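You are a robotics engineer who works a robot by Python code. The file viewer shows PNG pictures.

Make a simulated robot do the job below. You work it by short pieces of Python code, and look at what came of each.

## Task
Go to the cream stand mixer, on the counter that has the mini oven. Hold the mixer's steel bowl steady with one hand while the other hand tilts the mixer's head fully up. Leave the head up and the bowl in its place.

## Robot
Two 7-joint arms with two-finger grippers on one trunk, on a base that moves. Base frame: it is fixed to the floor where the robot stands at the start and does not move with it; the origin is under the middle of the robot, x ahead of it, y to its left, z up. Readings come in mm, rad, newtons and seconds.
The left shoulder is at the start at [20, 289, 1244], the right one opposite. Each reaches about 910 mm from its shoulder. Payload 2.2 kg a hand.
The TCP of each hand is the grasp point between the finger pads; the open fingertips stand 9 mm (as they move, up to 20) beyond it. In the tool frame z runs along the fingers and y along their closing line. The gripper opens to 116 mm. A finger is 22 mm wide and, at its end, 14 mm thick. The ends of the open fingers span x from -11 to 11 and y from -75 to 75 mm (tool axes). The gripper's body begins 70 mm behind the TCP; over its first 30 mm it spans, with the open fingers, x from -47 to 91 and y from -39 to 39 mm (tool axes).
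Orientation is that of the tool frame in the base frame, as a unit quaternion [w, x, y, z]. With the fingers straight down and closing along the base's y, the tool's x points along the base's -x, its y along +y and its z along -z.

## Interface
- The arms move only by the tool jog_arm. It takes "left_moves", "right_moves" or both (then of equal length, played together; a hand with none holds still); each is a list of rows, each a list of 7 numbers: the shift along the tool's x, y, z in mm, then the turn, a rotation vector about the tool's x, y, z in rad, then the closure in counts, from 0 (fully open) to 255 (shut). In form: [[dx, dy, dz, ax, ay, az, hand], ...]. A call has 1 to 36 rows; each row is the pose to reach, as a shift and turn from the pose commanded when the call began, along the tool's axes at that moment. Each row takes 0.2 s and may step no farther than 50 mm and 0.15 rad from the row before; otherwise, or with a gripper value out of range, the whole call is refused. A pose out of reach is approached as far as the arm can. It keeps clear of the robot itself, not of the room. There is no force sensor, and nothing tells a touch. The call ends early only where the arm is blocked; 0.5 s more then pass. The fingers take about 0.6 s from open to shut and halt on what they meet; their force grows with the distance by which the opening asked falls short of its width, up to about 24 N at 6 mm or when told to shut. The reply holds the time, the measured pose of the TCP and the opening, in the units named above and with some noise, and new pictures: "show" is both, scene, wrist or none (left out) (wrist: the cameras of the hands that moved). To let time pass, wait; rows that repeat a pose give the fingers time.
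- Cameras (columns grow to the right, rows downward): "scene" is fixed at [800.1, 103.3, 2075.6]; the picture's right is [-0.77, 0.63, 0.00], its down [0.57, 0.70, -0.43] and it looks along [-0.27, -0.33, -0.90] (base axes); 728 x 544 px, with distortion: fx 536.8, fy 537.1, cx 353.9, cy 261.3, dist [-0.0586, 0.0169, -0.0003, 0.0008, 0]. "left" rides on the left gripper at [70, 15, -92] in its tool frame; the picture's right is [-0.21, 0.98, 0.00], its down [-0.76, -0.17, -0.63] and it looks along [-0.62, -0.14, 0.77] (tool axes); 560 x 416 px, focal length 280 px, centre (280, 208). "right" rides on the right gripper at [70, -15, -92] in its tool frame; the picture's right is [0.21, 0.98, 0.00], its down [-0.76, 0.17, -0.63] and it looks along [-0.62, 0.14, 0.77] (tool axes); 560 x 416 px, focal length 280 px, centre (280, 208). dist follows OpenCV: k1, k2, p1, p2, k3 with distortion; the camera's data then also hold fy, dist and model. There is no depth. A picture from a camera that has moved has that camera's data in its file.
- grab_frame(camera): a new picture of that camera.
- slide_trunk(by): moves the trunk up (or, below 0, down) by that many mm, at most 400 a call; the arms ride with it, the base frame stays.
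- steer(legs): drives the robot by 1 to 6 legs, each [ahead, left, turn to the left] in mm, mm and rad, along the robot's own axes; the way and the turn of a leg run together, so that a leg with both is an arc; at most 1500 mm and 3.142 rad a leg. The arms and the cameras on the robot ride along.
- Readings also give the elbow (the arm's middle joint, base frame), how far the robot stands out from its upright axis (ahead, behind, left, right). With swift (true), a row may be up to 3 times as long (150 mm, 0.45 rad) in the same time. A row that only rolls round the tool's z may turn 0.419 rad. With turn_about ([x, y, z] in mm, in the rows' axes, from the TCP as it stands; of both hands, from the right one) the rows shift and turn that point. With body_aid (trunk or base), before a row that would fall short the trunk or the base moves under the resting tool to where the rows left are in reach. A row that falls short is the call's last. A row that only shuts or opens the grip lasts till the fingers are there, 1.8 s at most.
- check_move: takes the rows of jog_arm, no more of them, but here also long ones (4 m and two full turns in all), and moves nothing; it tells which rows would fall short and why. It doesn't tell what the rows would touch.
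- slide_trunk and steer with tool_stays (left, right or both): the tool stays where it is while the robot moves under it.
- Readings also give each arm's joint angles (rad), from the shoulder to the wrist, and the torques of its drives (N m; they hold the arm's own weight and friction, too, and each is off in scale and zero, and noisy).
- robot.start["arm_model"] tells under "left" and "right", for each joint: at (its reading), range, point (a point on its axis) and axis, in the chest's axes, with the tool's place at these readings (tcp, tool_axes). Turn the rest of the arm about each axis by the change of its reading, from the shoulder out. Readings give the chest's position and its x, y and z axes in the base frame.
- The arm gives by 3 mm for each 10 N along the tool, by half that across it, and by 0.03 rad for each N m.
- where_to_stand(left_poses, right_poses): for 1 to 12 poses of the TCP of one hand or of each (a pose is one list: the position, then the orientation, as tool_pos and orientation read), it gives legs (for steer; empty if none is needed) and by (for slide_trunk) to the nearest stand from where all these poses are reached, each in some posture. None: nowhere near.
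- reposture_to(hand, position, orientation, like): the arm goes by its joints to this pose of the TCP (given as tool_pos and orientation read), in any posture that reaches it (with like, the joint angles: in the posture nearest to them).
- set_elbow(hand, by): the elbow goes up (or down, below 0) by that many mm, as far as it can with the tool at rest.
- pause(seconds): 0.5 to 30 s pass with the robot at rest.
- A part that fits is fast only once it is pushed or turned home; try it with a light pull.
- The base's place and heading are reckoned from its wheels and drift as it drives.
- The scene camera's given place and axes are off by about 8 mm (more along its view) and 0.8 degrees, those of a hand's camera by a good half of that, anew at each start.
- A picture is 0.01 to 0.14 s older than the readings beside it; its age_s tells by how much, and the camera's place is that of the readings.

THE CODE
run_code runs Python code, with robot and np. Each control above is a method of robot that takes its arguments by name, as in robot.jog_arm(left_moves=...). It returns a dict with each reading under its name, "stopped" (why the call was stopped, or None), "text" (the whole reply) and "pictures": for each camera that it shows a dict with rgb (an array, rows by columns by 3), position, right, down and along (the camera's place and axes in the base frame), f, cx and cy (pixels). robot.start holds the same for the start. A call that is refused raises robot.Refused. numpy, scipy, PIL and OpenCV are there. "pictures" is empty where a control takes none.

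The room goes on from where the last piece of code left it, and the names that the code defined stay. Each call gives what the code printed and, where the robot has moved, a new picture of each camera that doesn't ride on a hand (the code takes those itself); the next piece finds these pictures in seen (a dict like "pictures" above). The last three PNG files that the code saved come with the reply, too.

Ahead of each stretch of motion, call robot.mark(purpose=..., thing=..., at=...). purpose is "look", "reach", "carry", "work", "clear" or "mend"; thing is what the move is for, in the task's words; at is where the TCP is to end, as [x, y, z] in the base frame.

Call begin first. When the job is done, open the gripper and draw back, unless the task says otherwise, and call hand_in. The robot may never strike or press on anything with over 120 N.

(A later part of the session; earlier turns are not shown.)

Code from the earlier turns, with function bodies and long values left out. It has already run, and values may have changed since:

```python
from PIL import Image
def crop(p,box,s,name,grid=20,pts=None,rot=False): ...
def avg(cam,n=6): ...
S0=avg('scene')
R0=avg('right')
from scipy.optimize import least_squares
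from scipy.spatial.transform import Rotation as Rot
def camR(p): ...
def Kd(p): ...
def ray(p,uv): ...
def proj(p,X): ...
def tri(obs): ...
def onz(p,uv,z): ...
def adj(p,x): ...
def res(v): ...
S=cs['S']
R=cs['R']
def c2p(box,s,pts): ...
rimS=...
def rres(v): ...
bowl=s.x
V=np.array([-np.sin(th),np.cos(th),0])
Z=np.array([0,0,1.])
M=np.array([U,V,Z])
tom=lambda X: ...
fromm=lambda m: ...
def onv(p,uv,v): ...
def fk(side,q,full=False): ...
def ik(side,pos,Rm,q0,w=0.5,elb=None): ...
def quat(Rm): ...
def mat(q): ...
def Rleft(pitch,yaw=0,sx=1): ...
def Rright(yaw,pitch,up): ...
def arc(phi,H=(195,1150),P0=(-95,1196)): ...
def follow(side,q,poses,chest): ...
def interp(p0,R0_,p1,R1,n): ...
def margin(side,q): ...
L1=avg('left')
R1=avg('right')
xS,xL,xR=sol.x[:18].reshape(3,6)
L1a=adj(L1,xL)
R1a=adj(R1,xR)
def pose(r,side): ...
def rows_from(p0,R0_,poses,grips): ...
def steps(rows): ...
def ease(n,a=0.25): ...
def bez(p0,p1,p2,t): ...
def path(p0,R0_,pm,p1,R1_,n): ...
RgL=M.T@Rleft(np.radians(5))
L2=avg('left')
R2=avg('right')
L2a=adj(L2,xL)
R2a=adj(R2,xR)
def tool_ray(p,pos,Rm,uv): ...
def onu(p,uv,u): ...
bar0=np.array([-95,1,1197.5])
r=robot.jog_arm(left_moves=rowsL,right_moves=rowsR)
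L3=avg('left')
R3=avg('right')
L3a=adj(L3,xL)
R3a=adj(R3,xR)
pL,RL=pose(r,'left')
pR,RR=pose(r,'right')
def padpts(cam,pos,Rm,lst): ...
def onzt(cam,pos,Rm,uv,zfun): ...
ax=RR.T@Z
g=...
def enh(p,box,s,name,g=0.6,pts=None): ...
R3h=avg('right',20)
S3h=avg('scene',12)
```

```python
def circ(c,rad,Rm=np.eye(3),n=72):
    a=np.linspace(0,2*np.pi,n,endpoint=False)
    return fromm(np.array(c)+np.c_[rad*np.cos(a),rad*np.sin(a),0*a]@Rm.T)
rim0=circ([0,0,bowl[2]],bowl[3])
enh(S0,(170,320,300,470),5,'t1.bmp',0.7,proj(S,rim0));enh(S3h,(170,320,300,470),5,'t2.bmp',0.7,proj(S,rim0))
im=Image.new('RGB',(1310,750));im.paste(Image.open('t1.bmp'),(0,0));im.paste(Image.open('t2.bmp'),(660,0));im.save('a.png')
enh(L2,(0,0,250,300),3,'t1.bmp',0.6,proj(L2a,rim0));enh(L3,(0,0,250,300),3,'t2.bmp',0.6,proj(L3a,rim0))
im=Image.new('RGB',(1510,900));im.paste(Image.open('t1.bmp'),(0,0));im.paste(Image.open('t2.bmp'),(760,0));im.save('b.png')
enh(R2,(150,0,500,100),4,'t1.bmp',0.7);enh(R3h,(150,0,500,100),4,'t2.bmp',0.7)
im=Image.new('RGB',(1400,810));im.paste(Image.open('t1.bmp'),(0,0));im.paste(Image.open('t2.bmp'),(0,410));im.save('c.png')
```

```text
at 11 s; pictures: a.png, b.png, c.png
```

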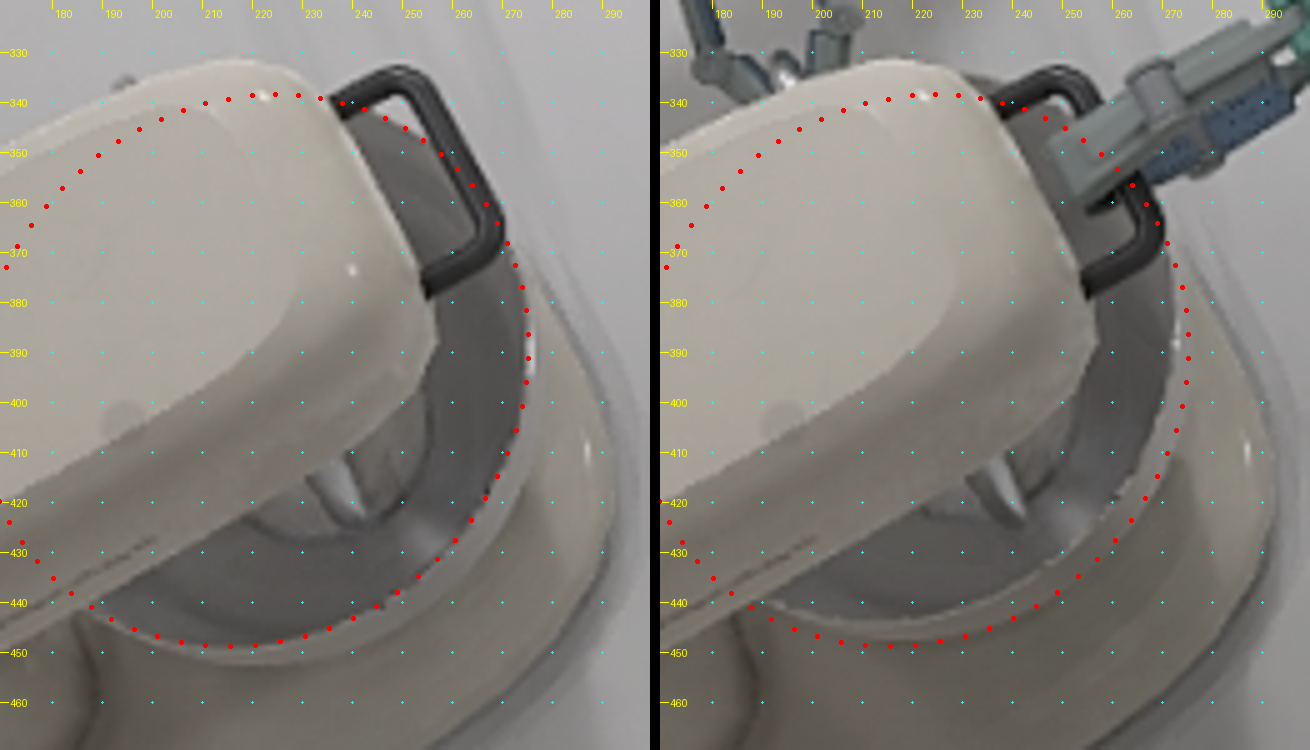

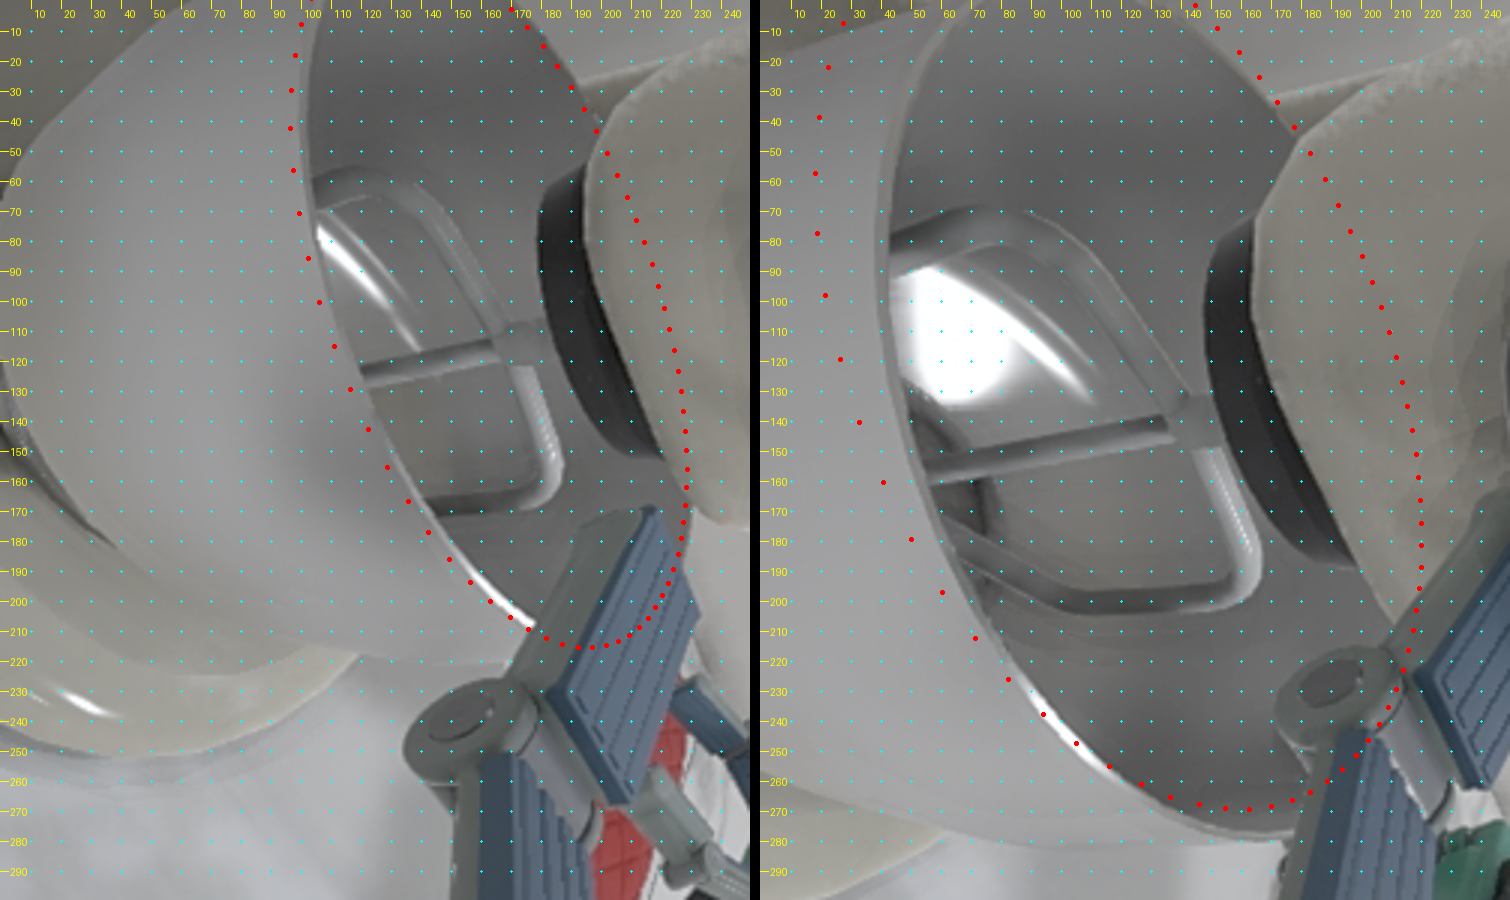

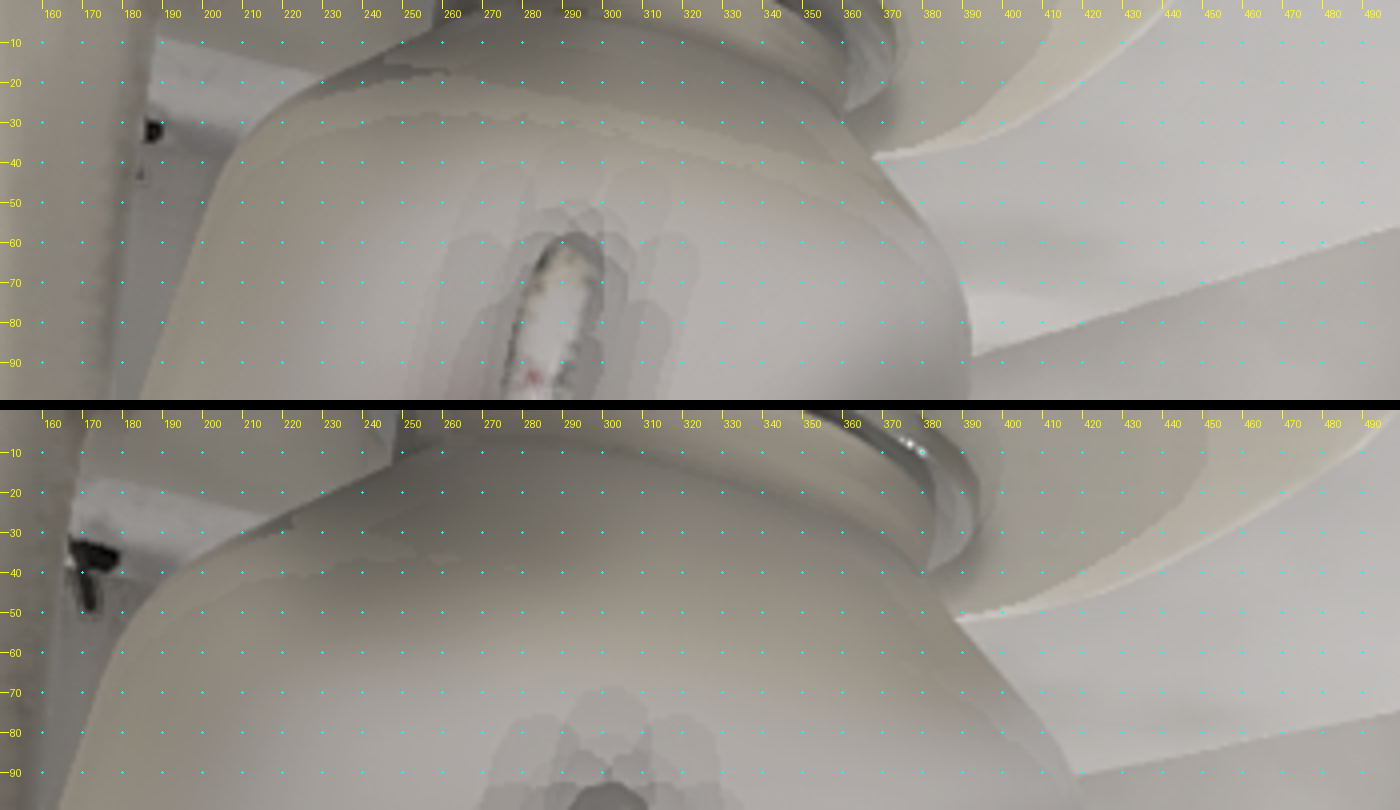

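```python
def fitrim(sets,x0,fixr=None):
    def f(v):
        Rm=Rot.from_rotvec([v[3],v[4],0]).as_matrix();nrm=Rm[:,2];out=[]
        for p,P in sets:
            for uv in P:
                o,d=ray(p,uv);om=tom(o);dm=M@d
                X=om+dm*((v[:3]-om)@nrm)/(dm@nrm);out.append(np.linalg.norm(X-v[:3])-(fixr or v[5]))
        return out
    s=least_squares(f,x0,x_scale=[1,1,1,.01,.01,1]);return s.x,np.std(s.fun)
rimS3=c2p((170,320),5,[(975-660,75),(1020-660,88),(1165-660,265),(1173-660,320),(1170-660,390),(1150-660,460),(1115-660,510),(1060-660,565),(980-660,605),(900-660,620),(830-660,615),(775-660,600)])
rimL3=c2p((0,0),3,[(960-760,3),(915-760,70),(893-760,170),(889-760,270),(905-760,390),(945-760,530),(1005-760,660),(1075-760,742),(1150-760,800),(1230-760,828),(1280-760,830),(1170-760,5),(1230-760,60),(1290-760,130)])
rimL2=c2p((0,0),3,[(322,20),(310,100),(312,190),(335,300),(370,400),(420,495),(480,570),(530,622),(690,520),(600,120),(560,65),(520,10)])
print(fitrim([(S,rimS),(L2a,rimL2)],[0,0,1098,0,0,99]))
print(fitrim([(S,rimS3),(L3a,rimL3)],[0,0,1098,0,0,99]))
print(fitrim([(S,rimS),(L2a,rimL2)],[0,0,1098,0,0,99],98))
print(fitrim([(S,rimS3),(L3a,rimL3)],[0,0,1098,0,0,99],98))
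```

```text
(array([  -0.81 ,    0.966, 1102.047,   -0.002,    0.011,   98.958]), np.float64(1.168372674724775))
(array([  -0.787,   -8.49 , 1100.39 ,    0.014,    0.02 ,   99.028]), np.float64(1.0935885664503344))
(array([  -1.539,    1.751, 1102.445,   -0.005,    0.006,   99.   ]), np.float64(1.235994480656189))
(array([  -1.778,   -7.627, 1101.072,    0.011,    0.016,   99.   ]), np.float64(1.1788946532097904))
at 11 s; pictures: none, as the robot has not moved
```

```python
enh(L1,(243,172,278,210),22,'a.png',1.0)
enh(R1,(320,165,355,203),22,'b.png',1.0)
enh(R0,(222,193,257,231),22,'c.png',1.0)
for nm,cam,P in [('L1',L1a,[(264,182.5),(260,183),(256,185),(253.7,189),(253,195),(253.5,199.5),(257,201),(261,201),(264,200.7)]),('R1',R1a,[(341,175),(335,175),(331,176),(330.5,180),(332,185),(335,189),(339,190.5),(343,191.5)]),('R0',R,[(246,203),(240,202.7),(235,203.5),(232.5,207),(232,213),(234,217),(238,219.3),(242,220.5)])]:
    print(nm,[tuple(onu(cam,uv,0)[1:].round(0).astype(int).tolist()) for uv in P])
```

```text
L1 [(-107, 1013), (-117, 1012), (-126, 1018), (-131, 1033), (-130, 1056), (-128, 1074), (-119, 1082), (-110, 1084), (-104, 1085)]
R1 [(-96, 1002), (-114, 1008), (-127, 1017), (-131, 1037), (-130, 1060), (-125, 1075), (-115, 1079), (-105, 1080)]
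R0 [(-98, 1009), (-115, 1015), (-128, 1024), (-133, 1042), (-131, 1066), (-124, 1080), (-113, 1084), (-102, 1085)]
at 11 s; pictures: a.png, b.png, c.png
```

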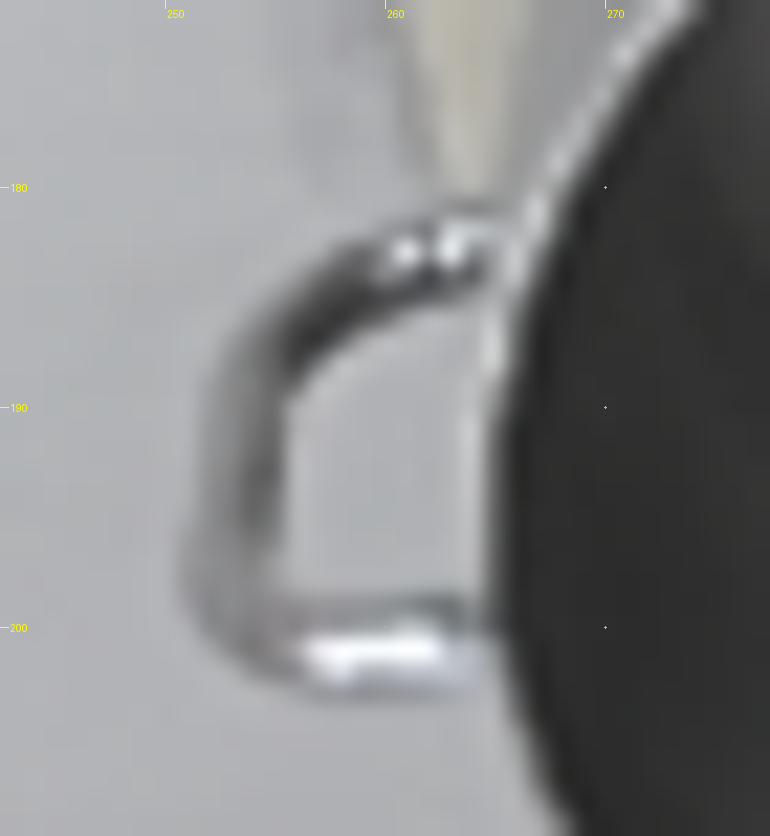

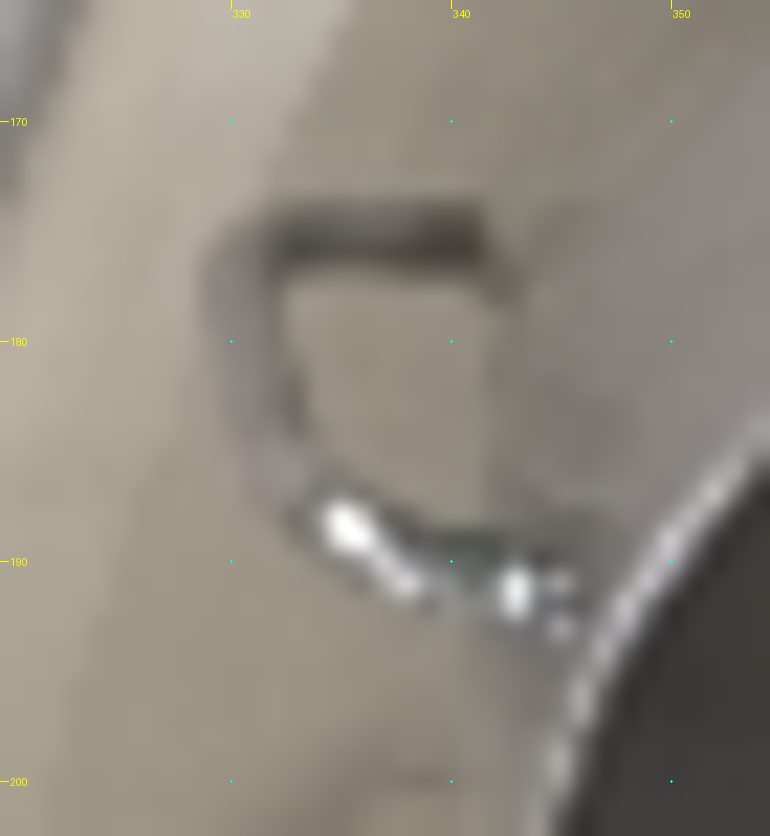

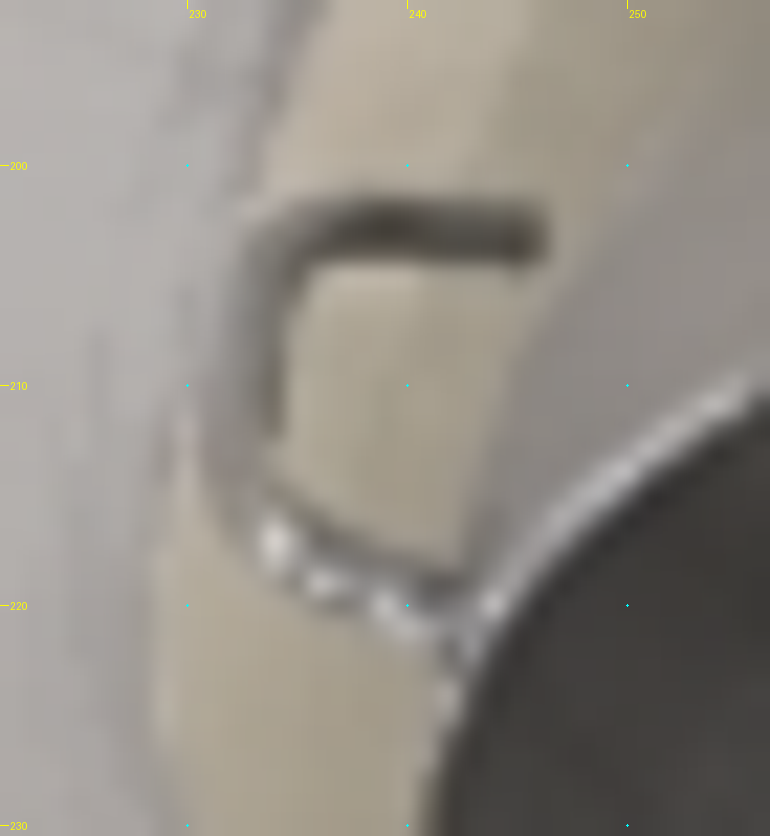

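```python
tip=fromm([-1.5,-122,1081]);gR2=tip-13.5*RR[:,2]
P=[(pR,RR)]+path(pR,RR,(pR+gR2)/2-3*V,gR2,RR,4);P+=[P[-1]]
rows=rows_from(pR,RR,P,[200]*5+[255]);print(np.round(rows,1))
robot.mark(purpose='mend',thing="mixer's steel bowl",at=gR2.round().tolist())
r=robot.jog_arm(right_moves=rows)
print(r['text']);print(tom(r['right_tool_pos']),tom(gR2))
S4=avg('scene',10);L4=avg('left');R4=avg('right',10)
L4a=adj(L4,xL);R4a=adj(R4,xR);r4=r
enh(S4,(170,320,300,470),6,'a.png',0.7,proj(S,rim0));enh(L4,(0,0,300,300),3,'b.png',0.6,proj(L4a,rim0));crop(R4,(0,0,560,416),2,'c.png',40)
```

```text
[[  0.    0.    0.    0.    0.    0.  200. ]
 [ -5.    0.   -3.4   0.    0.    0.  200. ]
 [-15.4   0.2  -9.1   0.    0.    0.  200. ]
 [-26.2   0.5 -13.7   0.    0.    0.  200. ]
 [-31.7   0.7 -15.5   0.    0.    0.  200. ]
 [-31.7   0.7 -15.5   0.    0.    0.  255. ]]
time: 13.1
left_tool_pos: [741.3, -174.7, 1196.0]
left_orientation: [0.512, 0.558, 0.481, 0.441]
left_grip_width: 6.0
left_joint angles: [2.461, -0.208, 0.6, 2.028, -2.51, -1.253, 1.134]
left_joint torques: [19.79, 7.33, 0.27, -6.75, -0.43, -1.37, 0.29]
left_elbow: [451.8, 24.7, 1502.6]
right_tool_pos: [815.0, -321.6, 1084.7]
right_orientation: [0.459, -0.493, 0.654, 0.345]
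right_grip_width: 9.5
right_joint angles: [1.485, 0.522, 1.475, 1.115, -0.333, -0.833, -1.471]
right_joint torques: [20.53, 0.41, 11.45, 0.51, 1.33, 0.26, -0.01]
right_elbow: [439.9, -623.8, 1212.1]
right joints allow a turn about the tool's z of: [5.061, -1.745]
trunk travel left (down, up): [-387.0, 103.0]
robot x, y, heading: [158.4, -130.7, -0.148]
stands out: [707.0, 307.0, 354.0, 518.0]
chest position: [167.1, -135.9, 1243.1]
chest axes: [[0.9893, -0.146, -0.0047], [0.146, 0.9893, 0.0018], [0.0044, -0.0025, 1.0]]
[  -1.791 -134.796 1084.7  ] [  -3.17  -134.582 1085.599]
at 13 s; pictures: scene, a.png, b.png, c.png
```

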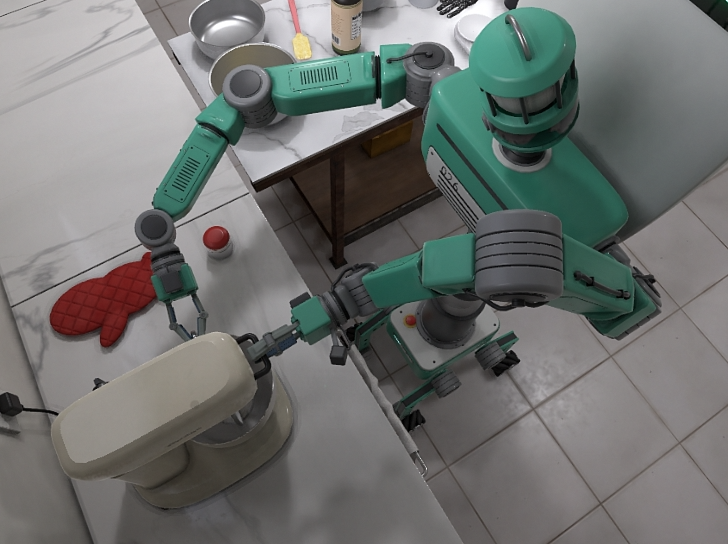

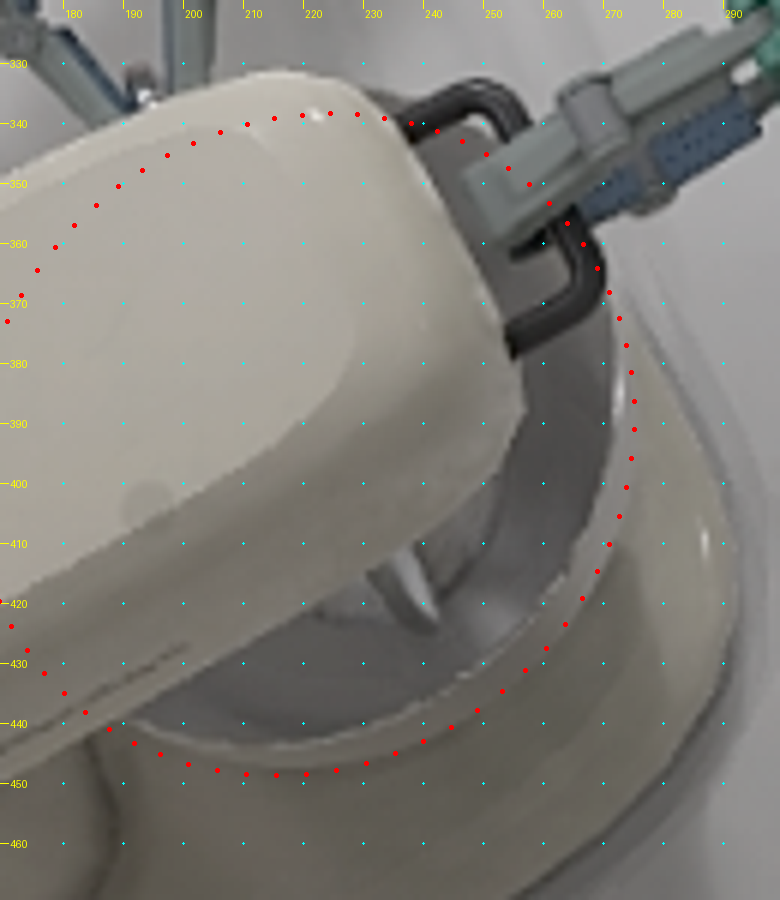

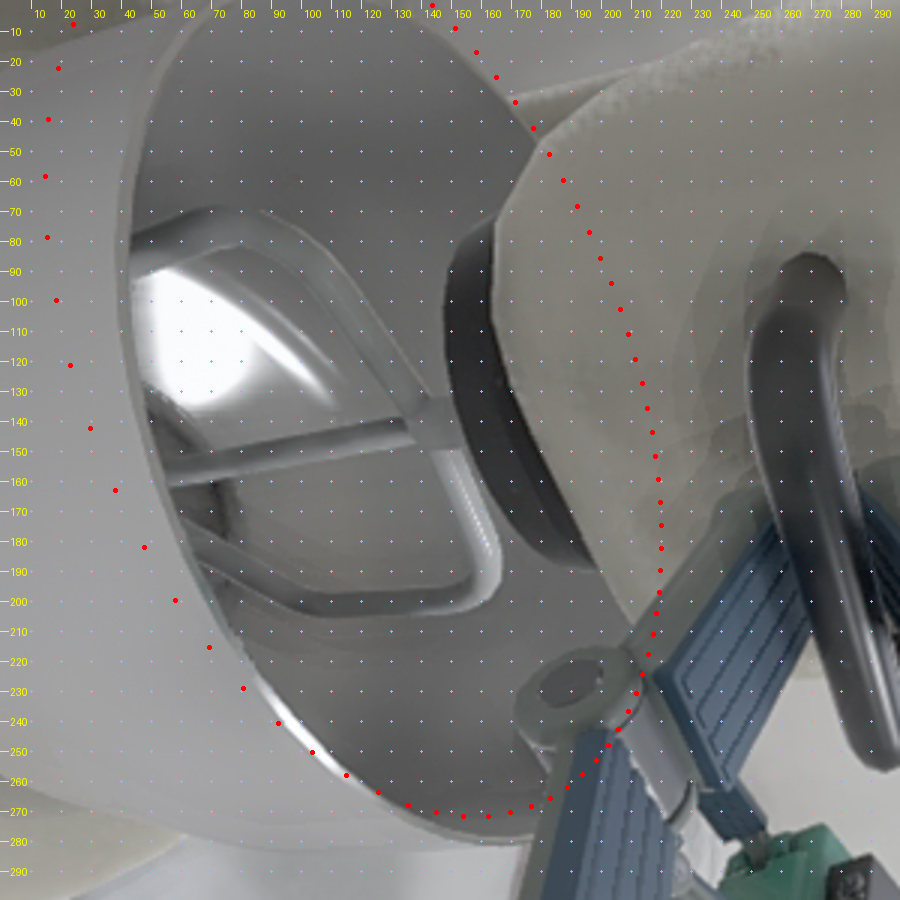

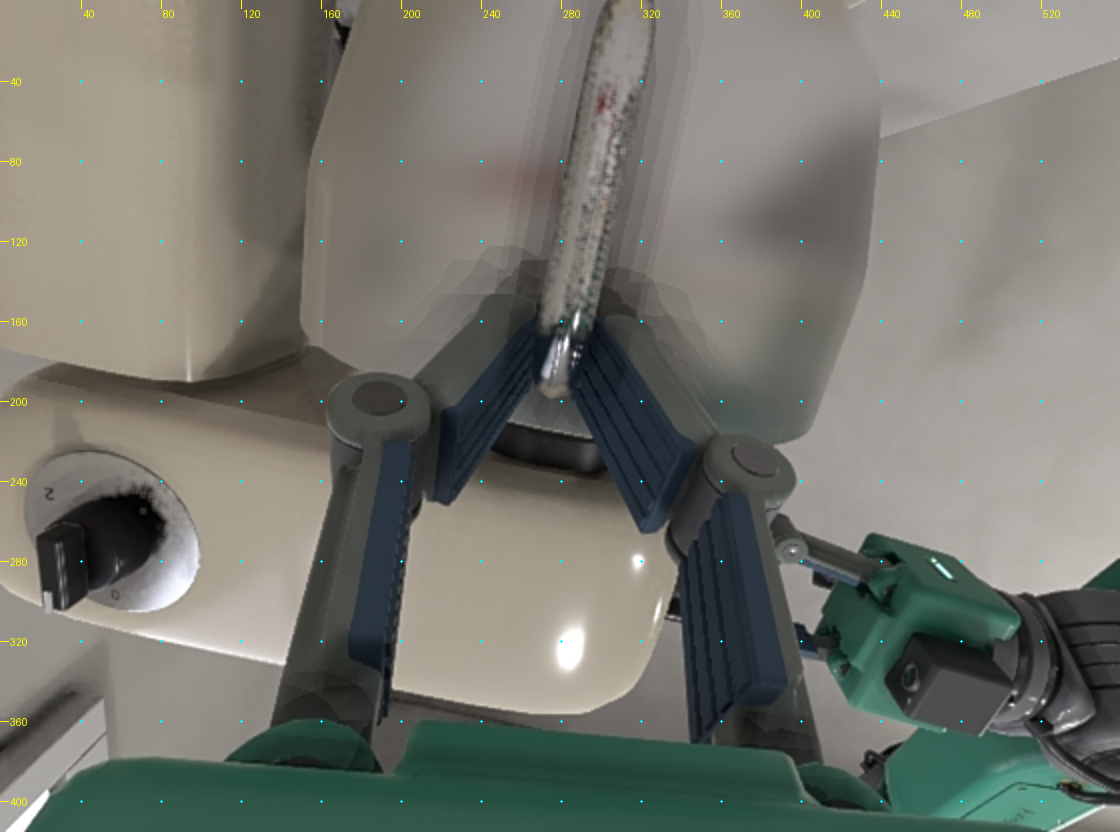

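```python
rimS4=c2p((170,320),6,[(375,88),(425,103),(606,320),(615,385),(611,465),(588,545),(545,612),(480,675),(385,722),(285,742),(200,738),(135,720)])
rimL4=c2p((0,0),3,[(210,3),(160,70),(136,170),(130,270),(146,390),(185,530),(245,665),(315,748),(390,806),(470,836),(520,838),(400,5),(470,62),(530,132)])
b0=fitrim([(S,rimS),(L2a,rimL2)],[0,0,1098,0,0,99],99)[0];b4=fitrim([(S,rimS4),(L4a,rimL4)],[0,0,1098,0,0,99],99)[0]
print(b0,b4)
pR,RR=pose(r,'right')
dv=float(np.clip(b0[1]-b4[1],8,11));g3=pR+dv*V
rows=rows_from(pR,RR,path(pR,RR,(pR+g3)/2,g3,RR,3),[255]*3)
robot.mark(purpose='mend',thing="mixer's steel bowl",at=g3.round().tolist())
r=robot.jog_arm(right_moves=rows)
print(r['text']);print(tom(r['right_tool_pos']),tom(g3))
S5=avg('scene',10);L5=avg('left');R5=avg('right',10)
L5a=adj(L5,xL);R5a=adj(R5,xR);r5=r
enh(S5,(170,320,300,470),6,'a.png',0.7,proj(S,rim0));enh(L5,(0,0,300,300),3,'b.png',0.6,proj(L5a,rim0));crop(R5,(0,0,560,416),2,'c.png',40)
```

```text
[  -0.778    0.931 1102.03    -0.002    0.011   99.   ] [  -0.515   -9.109 1100.998    0.013    0.024   99.   ]
time: 14.0
left_tool_pos: [741.1, -174.9, 1196.1]
left_orientation: [0.512, 0.558, 0.481, 0.441]
left_grip_width: 6.0
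left_joint angles: [2.461, -0.208, 0.6, 2.028, -2.51, -1.253, 1.134]
left_joint torques: [19.19, 7.96, 0.26, -6.69, -0.55, -1.33, 0.31]
left_elbow: [451.8, 24.7, 1502.6]
right_tool_pos: [816.2, -312.5, 1085.6]
right_orientation: [0.46, -0.492, 0.653, 0.347]
right_grip_width: 9.5
right_joint angles: [1.485, 0.506, 1.473, 1.112, -0.332, -0.819, -1.468]
right_joint torques: [19.88, -0.98, 10.34, 1.05, 1.02, 0.14, 0.05]
right_elbow: [446.1, -617.7, 1214.0]
right joints allow a turn about the tool's z of: [5.061, -1.745]
trunk travel left (down, up): [-387.0, 103.0]
robot x, y, heading: [158.4, -130.7, -0.148]
stands out: [707.0, 307.0, 354.0, 514.0]
chest position: [166.9, -136.3, 1243.1]
chest axes: [[0.9893, -0.1461, -0.0046], [0.1461, 0.9893, 0.0021], [0.0042, -0.0028, 1.0]]
[  -1.934 -125.619 1085.6  ] [  -1.791 -124.757 1084.7  ]
at 14 s; pictures: scene, a.png, b.png, c.png
```

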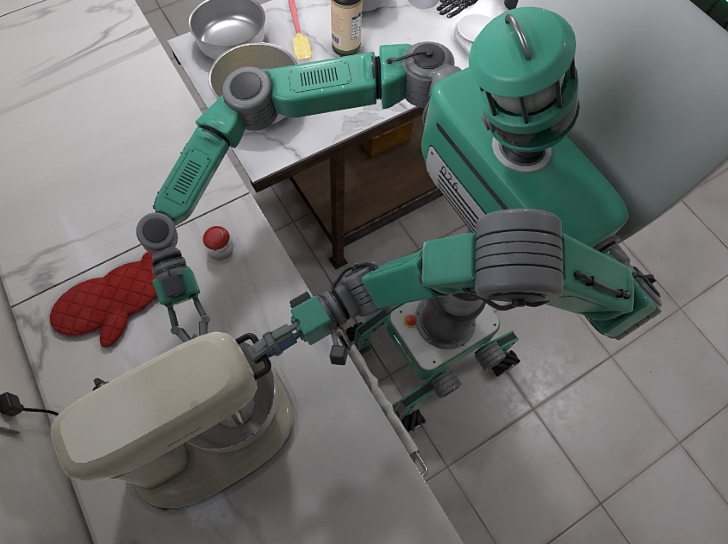

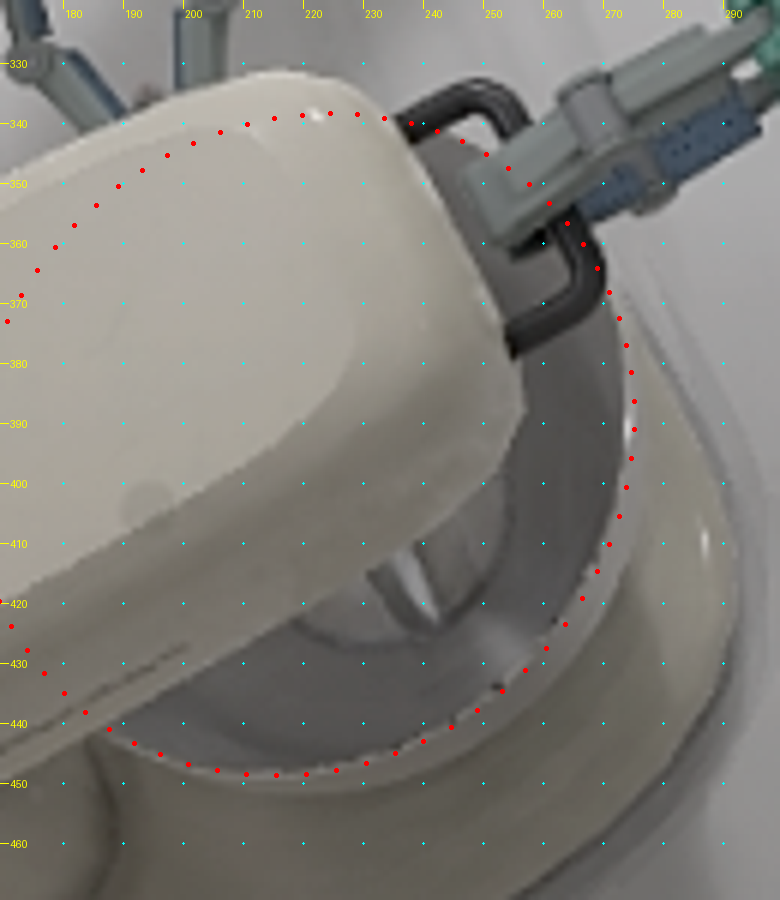

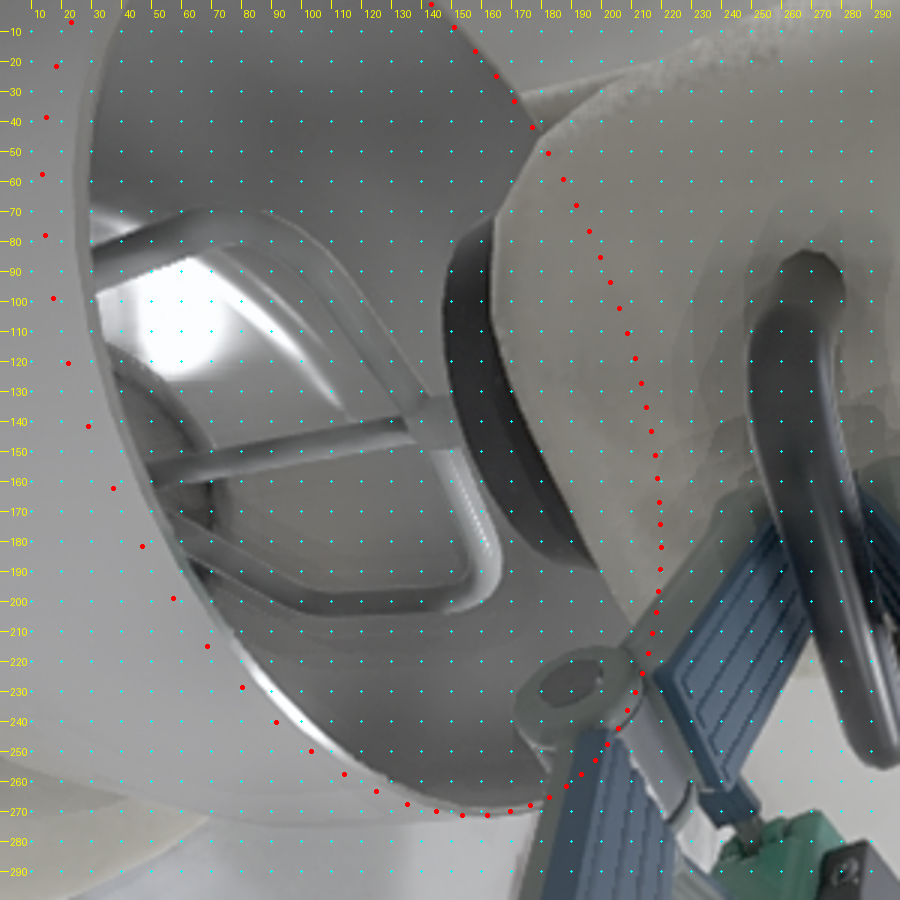

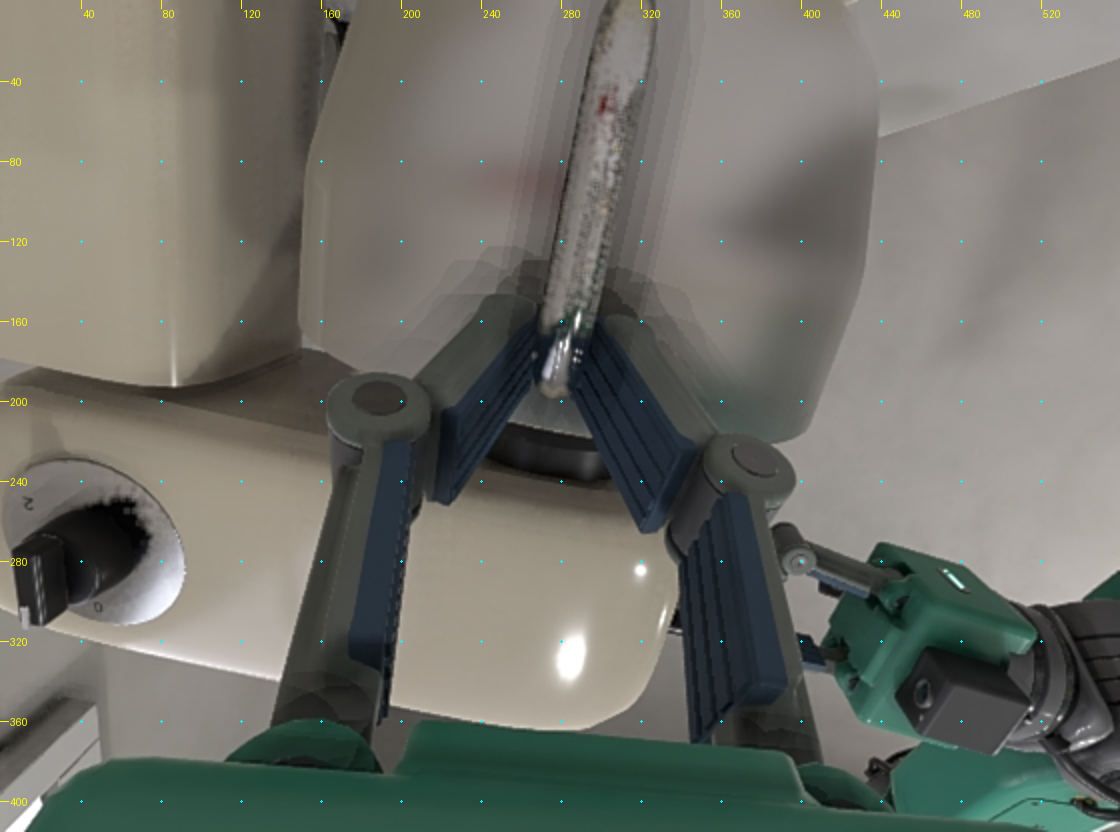

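```python
H=np.array([190.,1145.])
def barpos(phi,H):
    a=arc(np.radians(phi),H,(bar0[0],bar0[2]));a[1]=0.5;return a
def alpha(phi): return float(np.interp(phi,[0,30,42,70],[5,29,35,35]))
def lpose(phi,H,zb=1.0):
    Rm=M.T@Rleft(np.radians(alpha(phi)));return fromm(barpos(phi,H))-zb*Rm[:,2],Rm
cmdL=(fromm([-96.2,0.3,1196.5]),RgL)   # where the left hand is commanded now (mean of readings)
log=[]
def tilt(phis,H,zb=1.0,grip=240):
    global cmdL,r
    P=[lpose(a,H,zb) for a in phis]
    rows=rows_from(cmdL[0],cmdL[1],P,[grip]*len(P))
    print('steps',steps(rows))
    robot.mark(purpose='work',thing="mixer's head",at=P[-1][0].round().tolist())
    r=robot.jog_arm(left_moves=rows);cmdL=P[-1]
    p,Rm=pose(r,'left')
    print('stopped',r['stopped'],'err tool',(Rm.T@(p-cmdL[0])).round(1),'rot',Rot.from_matrix(cmdL[1].T@Rm).as_rotvec().round(3),'tcp',tom(p).round(1))
    for k in ['left_grip_width','right_grip_width','left_joint angles','left_joint torques','right_joint torques','right_tool_pos','chest position']: print(k,r[k])
    e=dict(phi=phis[-1],r=r,S=avg('scene',6),L=avg('left',6),R=avg('right',6));log.append(e)
    crop(e['L'],(0,0,560,416),2,'b.png',40);crop(e['R'],(0,0,560,416),2,'c.png',40)
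    return e
e=tilt([0.8,2.0,2.8],H)
```

```text
steps (np.float64(6.08601709927381), 0.01675516081914556)
stopped None err tool [-0.4 -1.8 -1.3] rot [ 0.005 -0.003  0.002] tcp [ -94.6    0.1 1209.9]
left_grip_width 7.5
right_grip_width 9.5
left_joint angles [2.499, -0.182, 0.618, 2.025, -2.473, -1.182, 1.086]
left_joint torques [25.09, 9.73, 0.64, -11.96, -1.58, -3.27, 0.39]
right_joint torques [19.38, -0.79, 10.22, 1.67, 0.91, 0.15, 0.12]
right_tool_pos [816.5, -312.2, 1085.6]
chest position [168.3, -134.7, 1243.2]
at 15 s; pictures: scene, b.png, c.png
```

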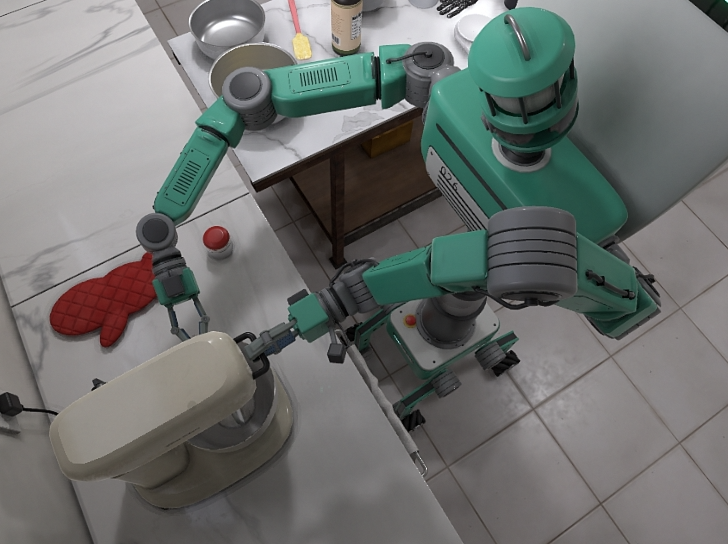

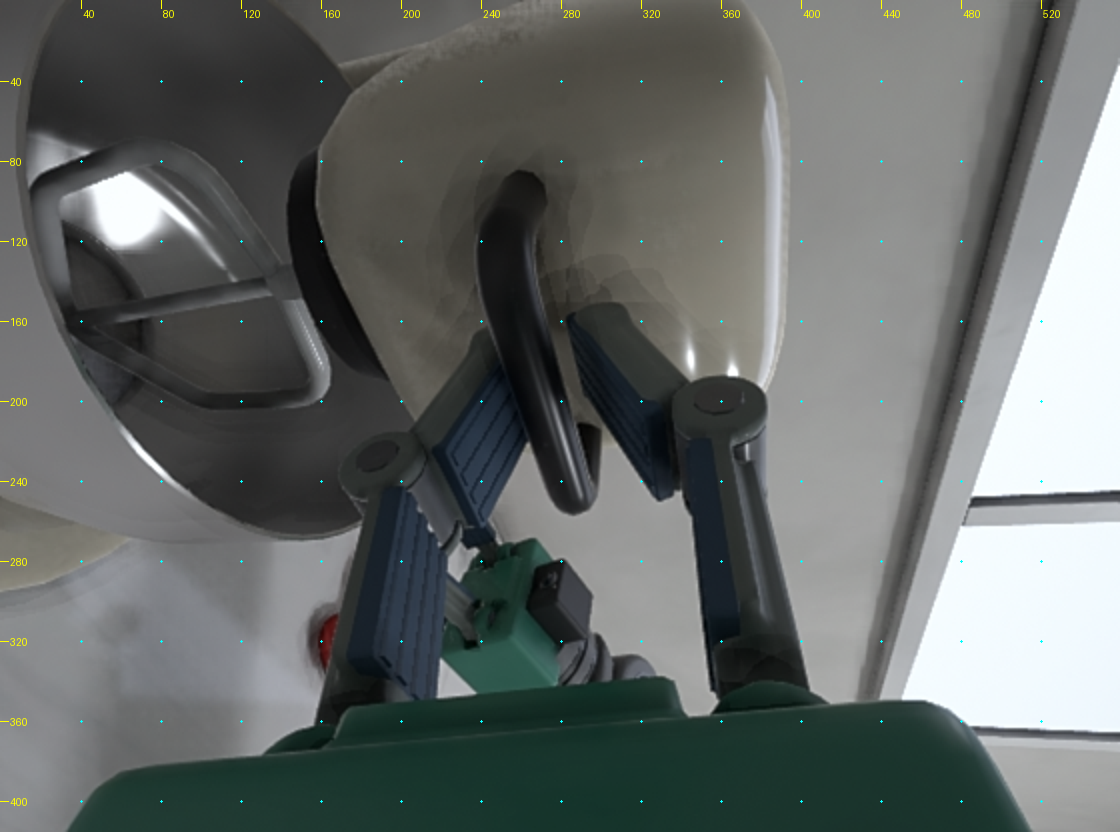

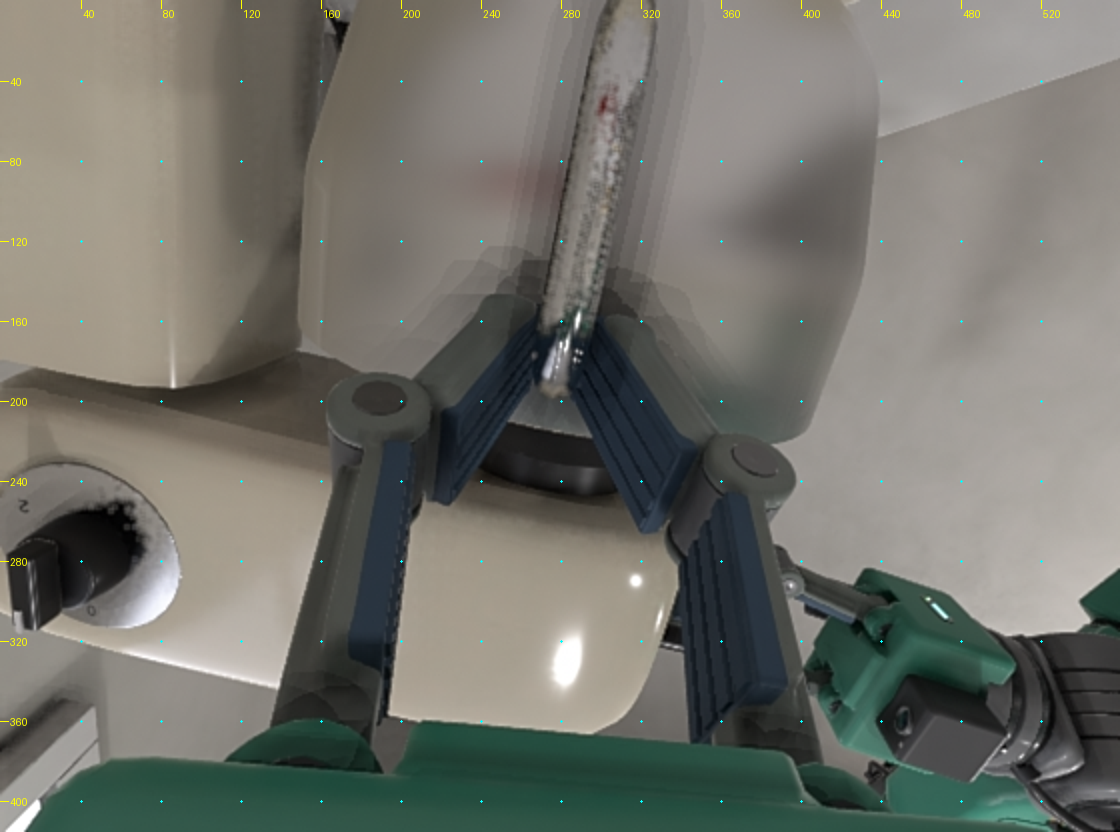

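```python
e=tilt(list(2.8+(20-2.8)*ease(7)),H)
```

```text
steps (np.float64(16.501490607963678), 0.04543516582489027)
stopped None err tool [-0.4  0.8  0.1] rot [ 0.001 -0.004 -0.003] tcp [ -60.4    0.1 1292.9]
left_grip_width 7.3
right_grip_width 9.5
left_joint angles [2.667, -0.082, 0.635, 1.822, -2.046, -0.733, 0.611]
left_joint torques [23.2, 9.05, -0.04, -13.34, -1.51, -1.93, 0.45]
right_joint torques [18.56, -0.57, 9.49, 0.62, 0.81, -0.16, -0.02]
right_tool_pos [816.4, -312.1, 1085.6]
chest position [167.9, -136.3, 1242.6]
at 17 s; pictures: scene, b.png, c.png
```

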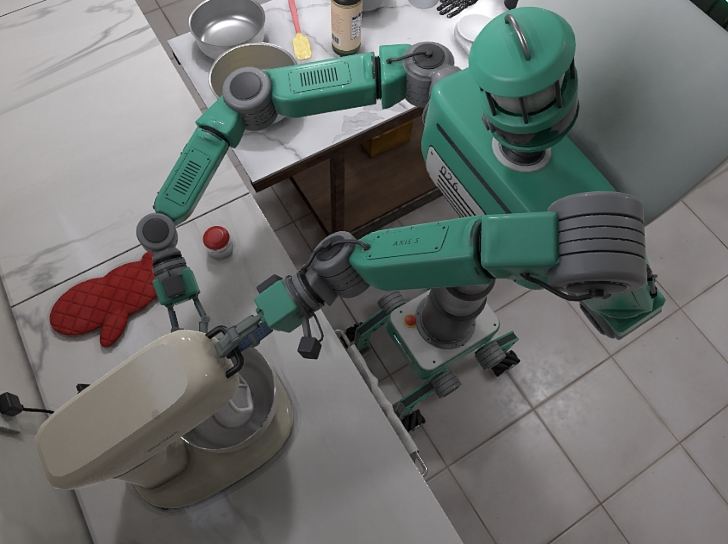

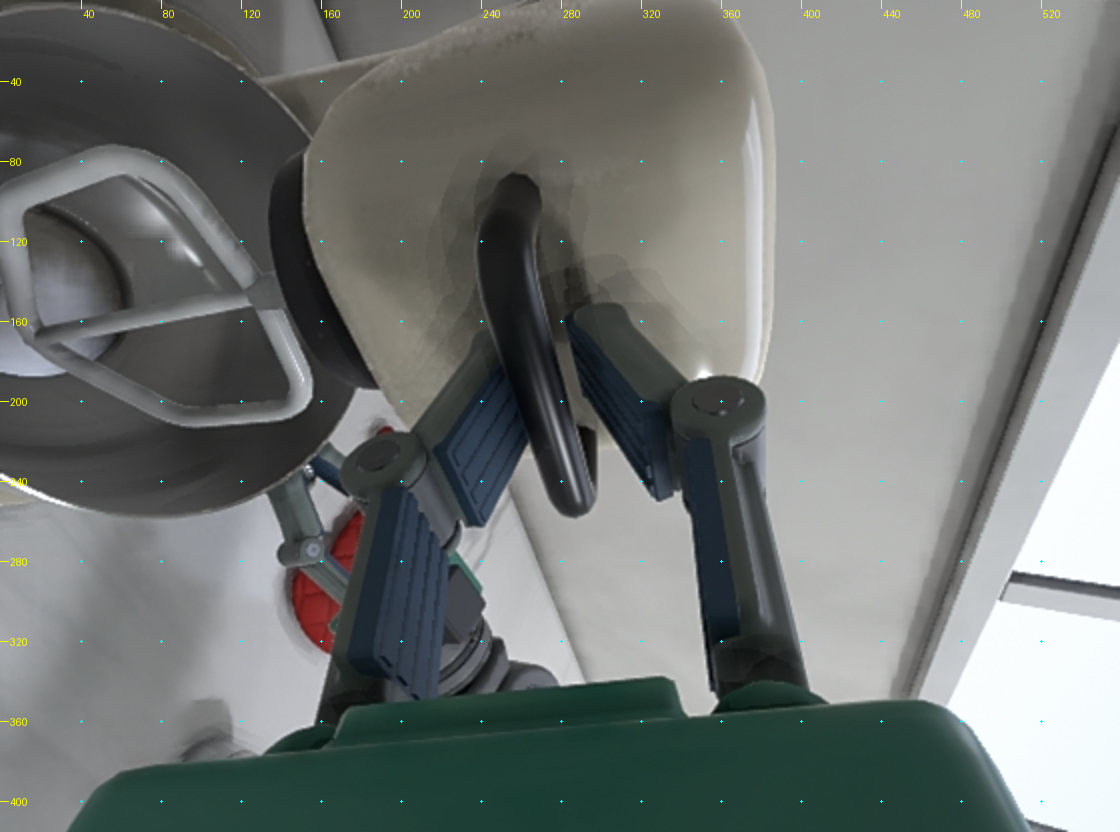

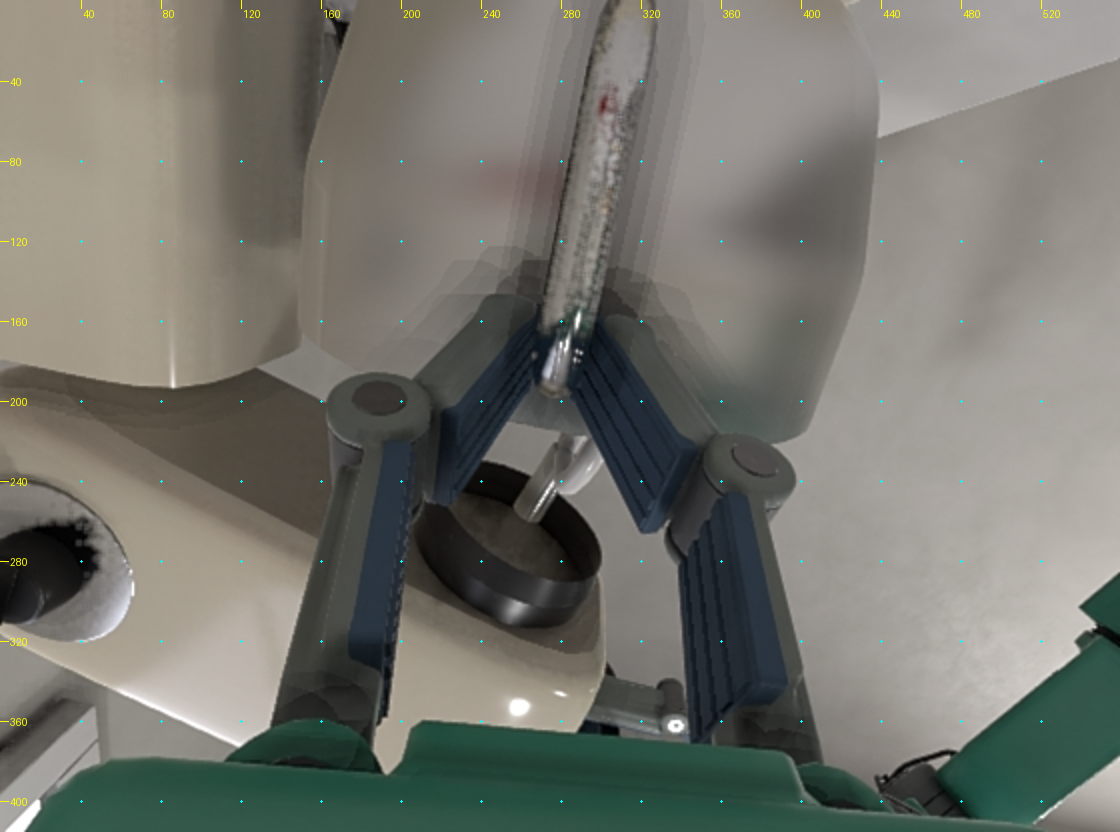

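```python
enh(e['S'],(20,300,300,520),5,'a.png',0.9)
enh(S5,(20,300,300,520),5,'b.png',0.9)
enh(e['L'],(0,20,330,300),4,'c.png',0.7)
```

```text
at 17 s; pictures: a.png, b.png, c.png
```

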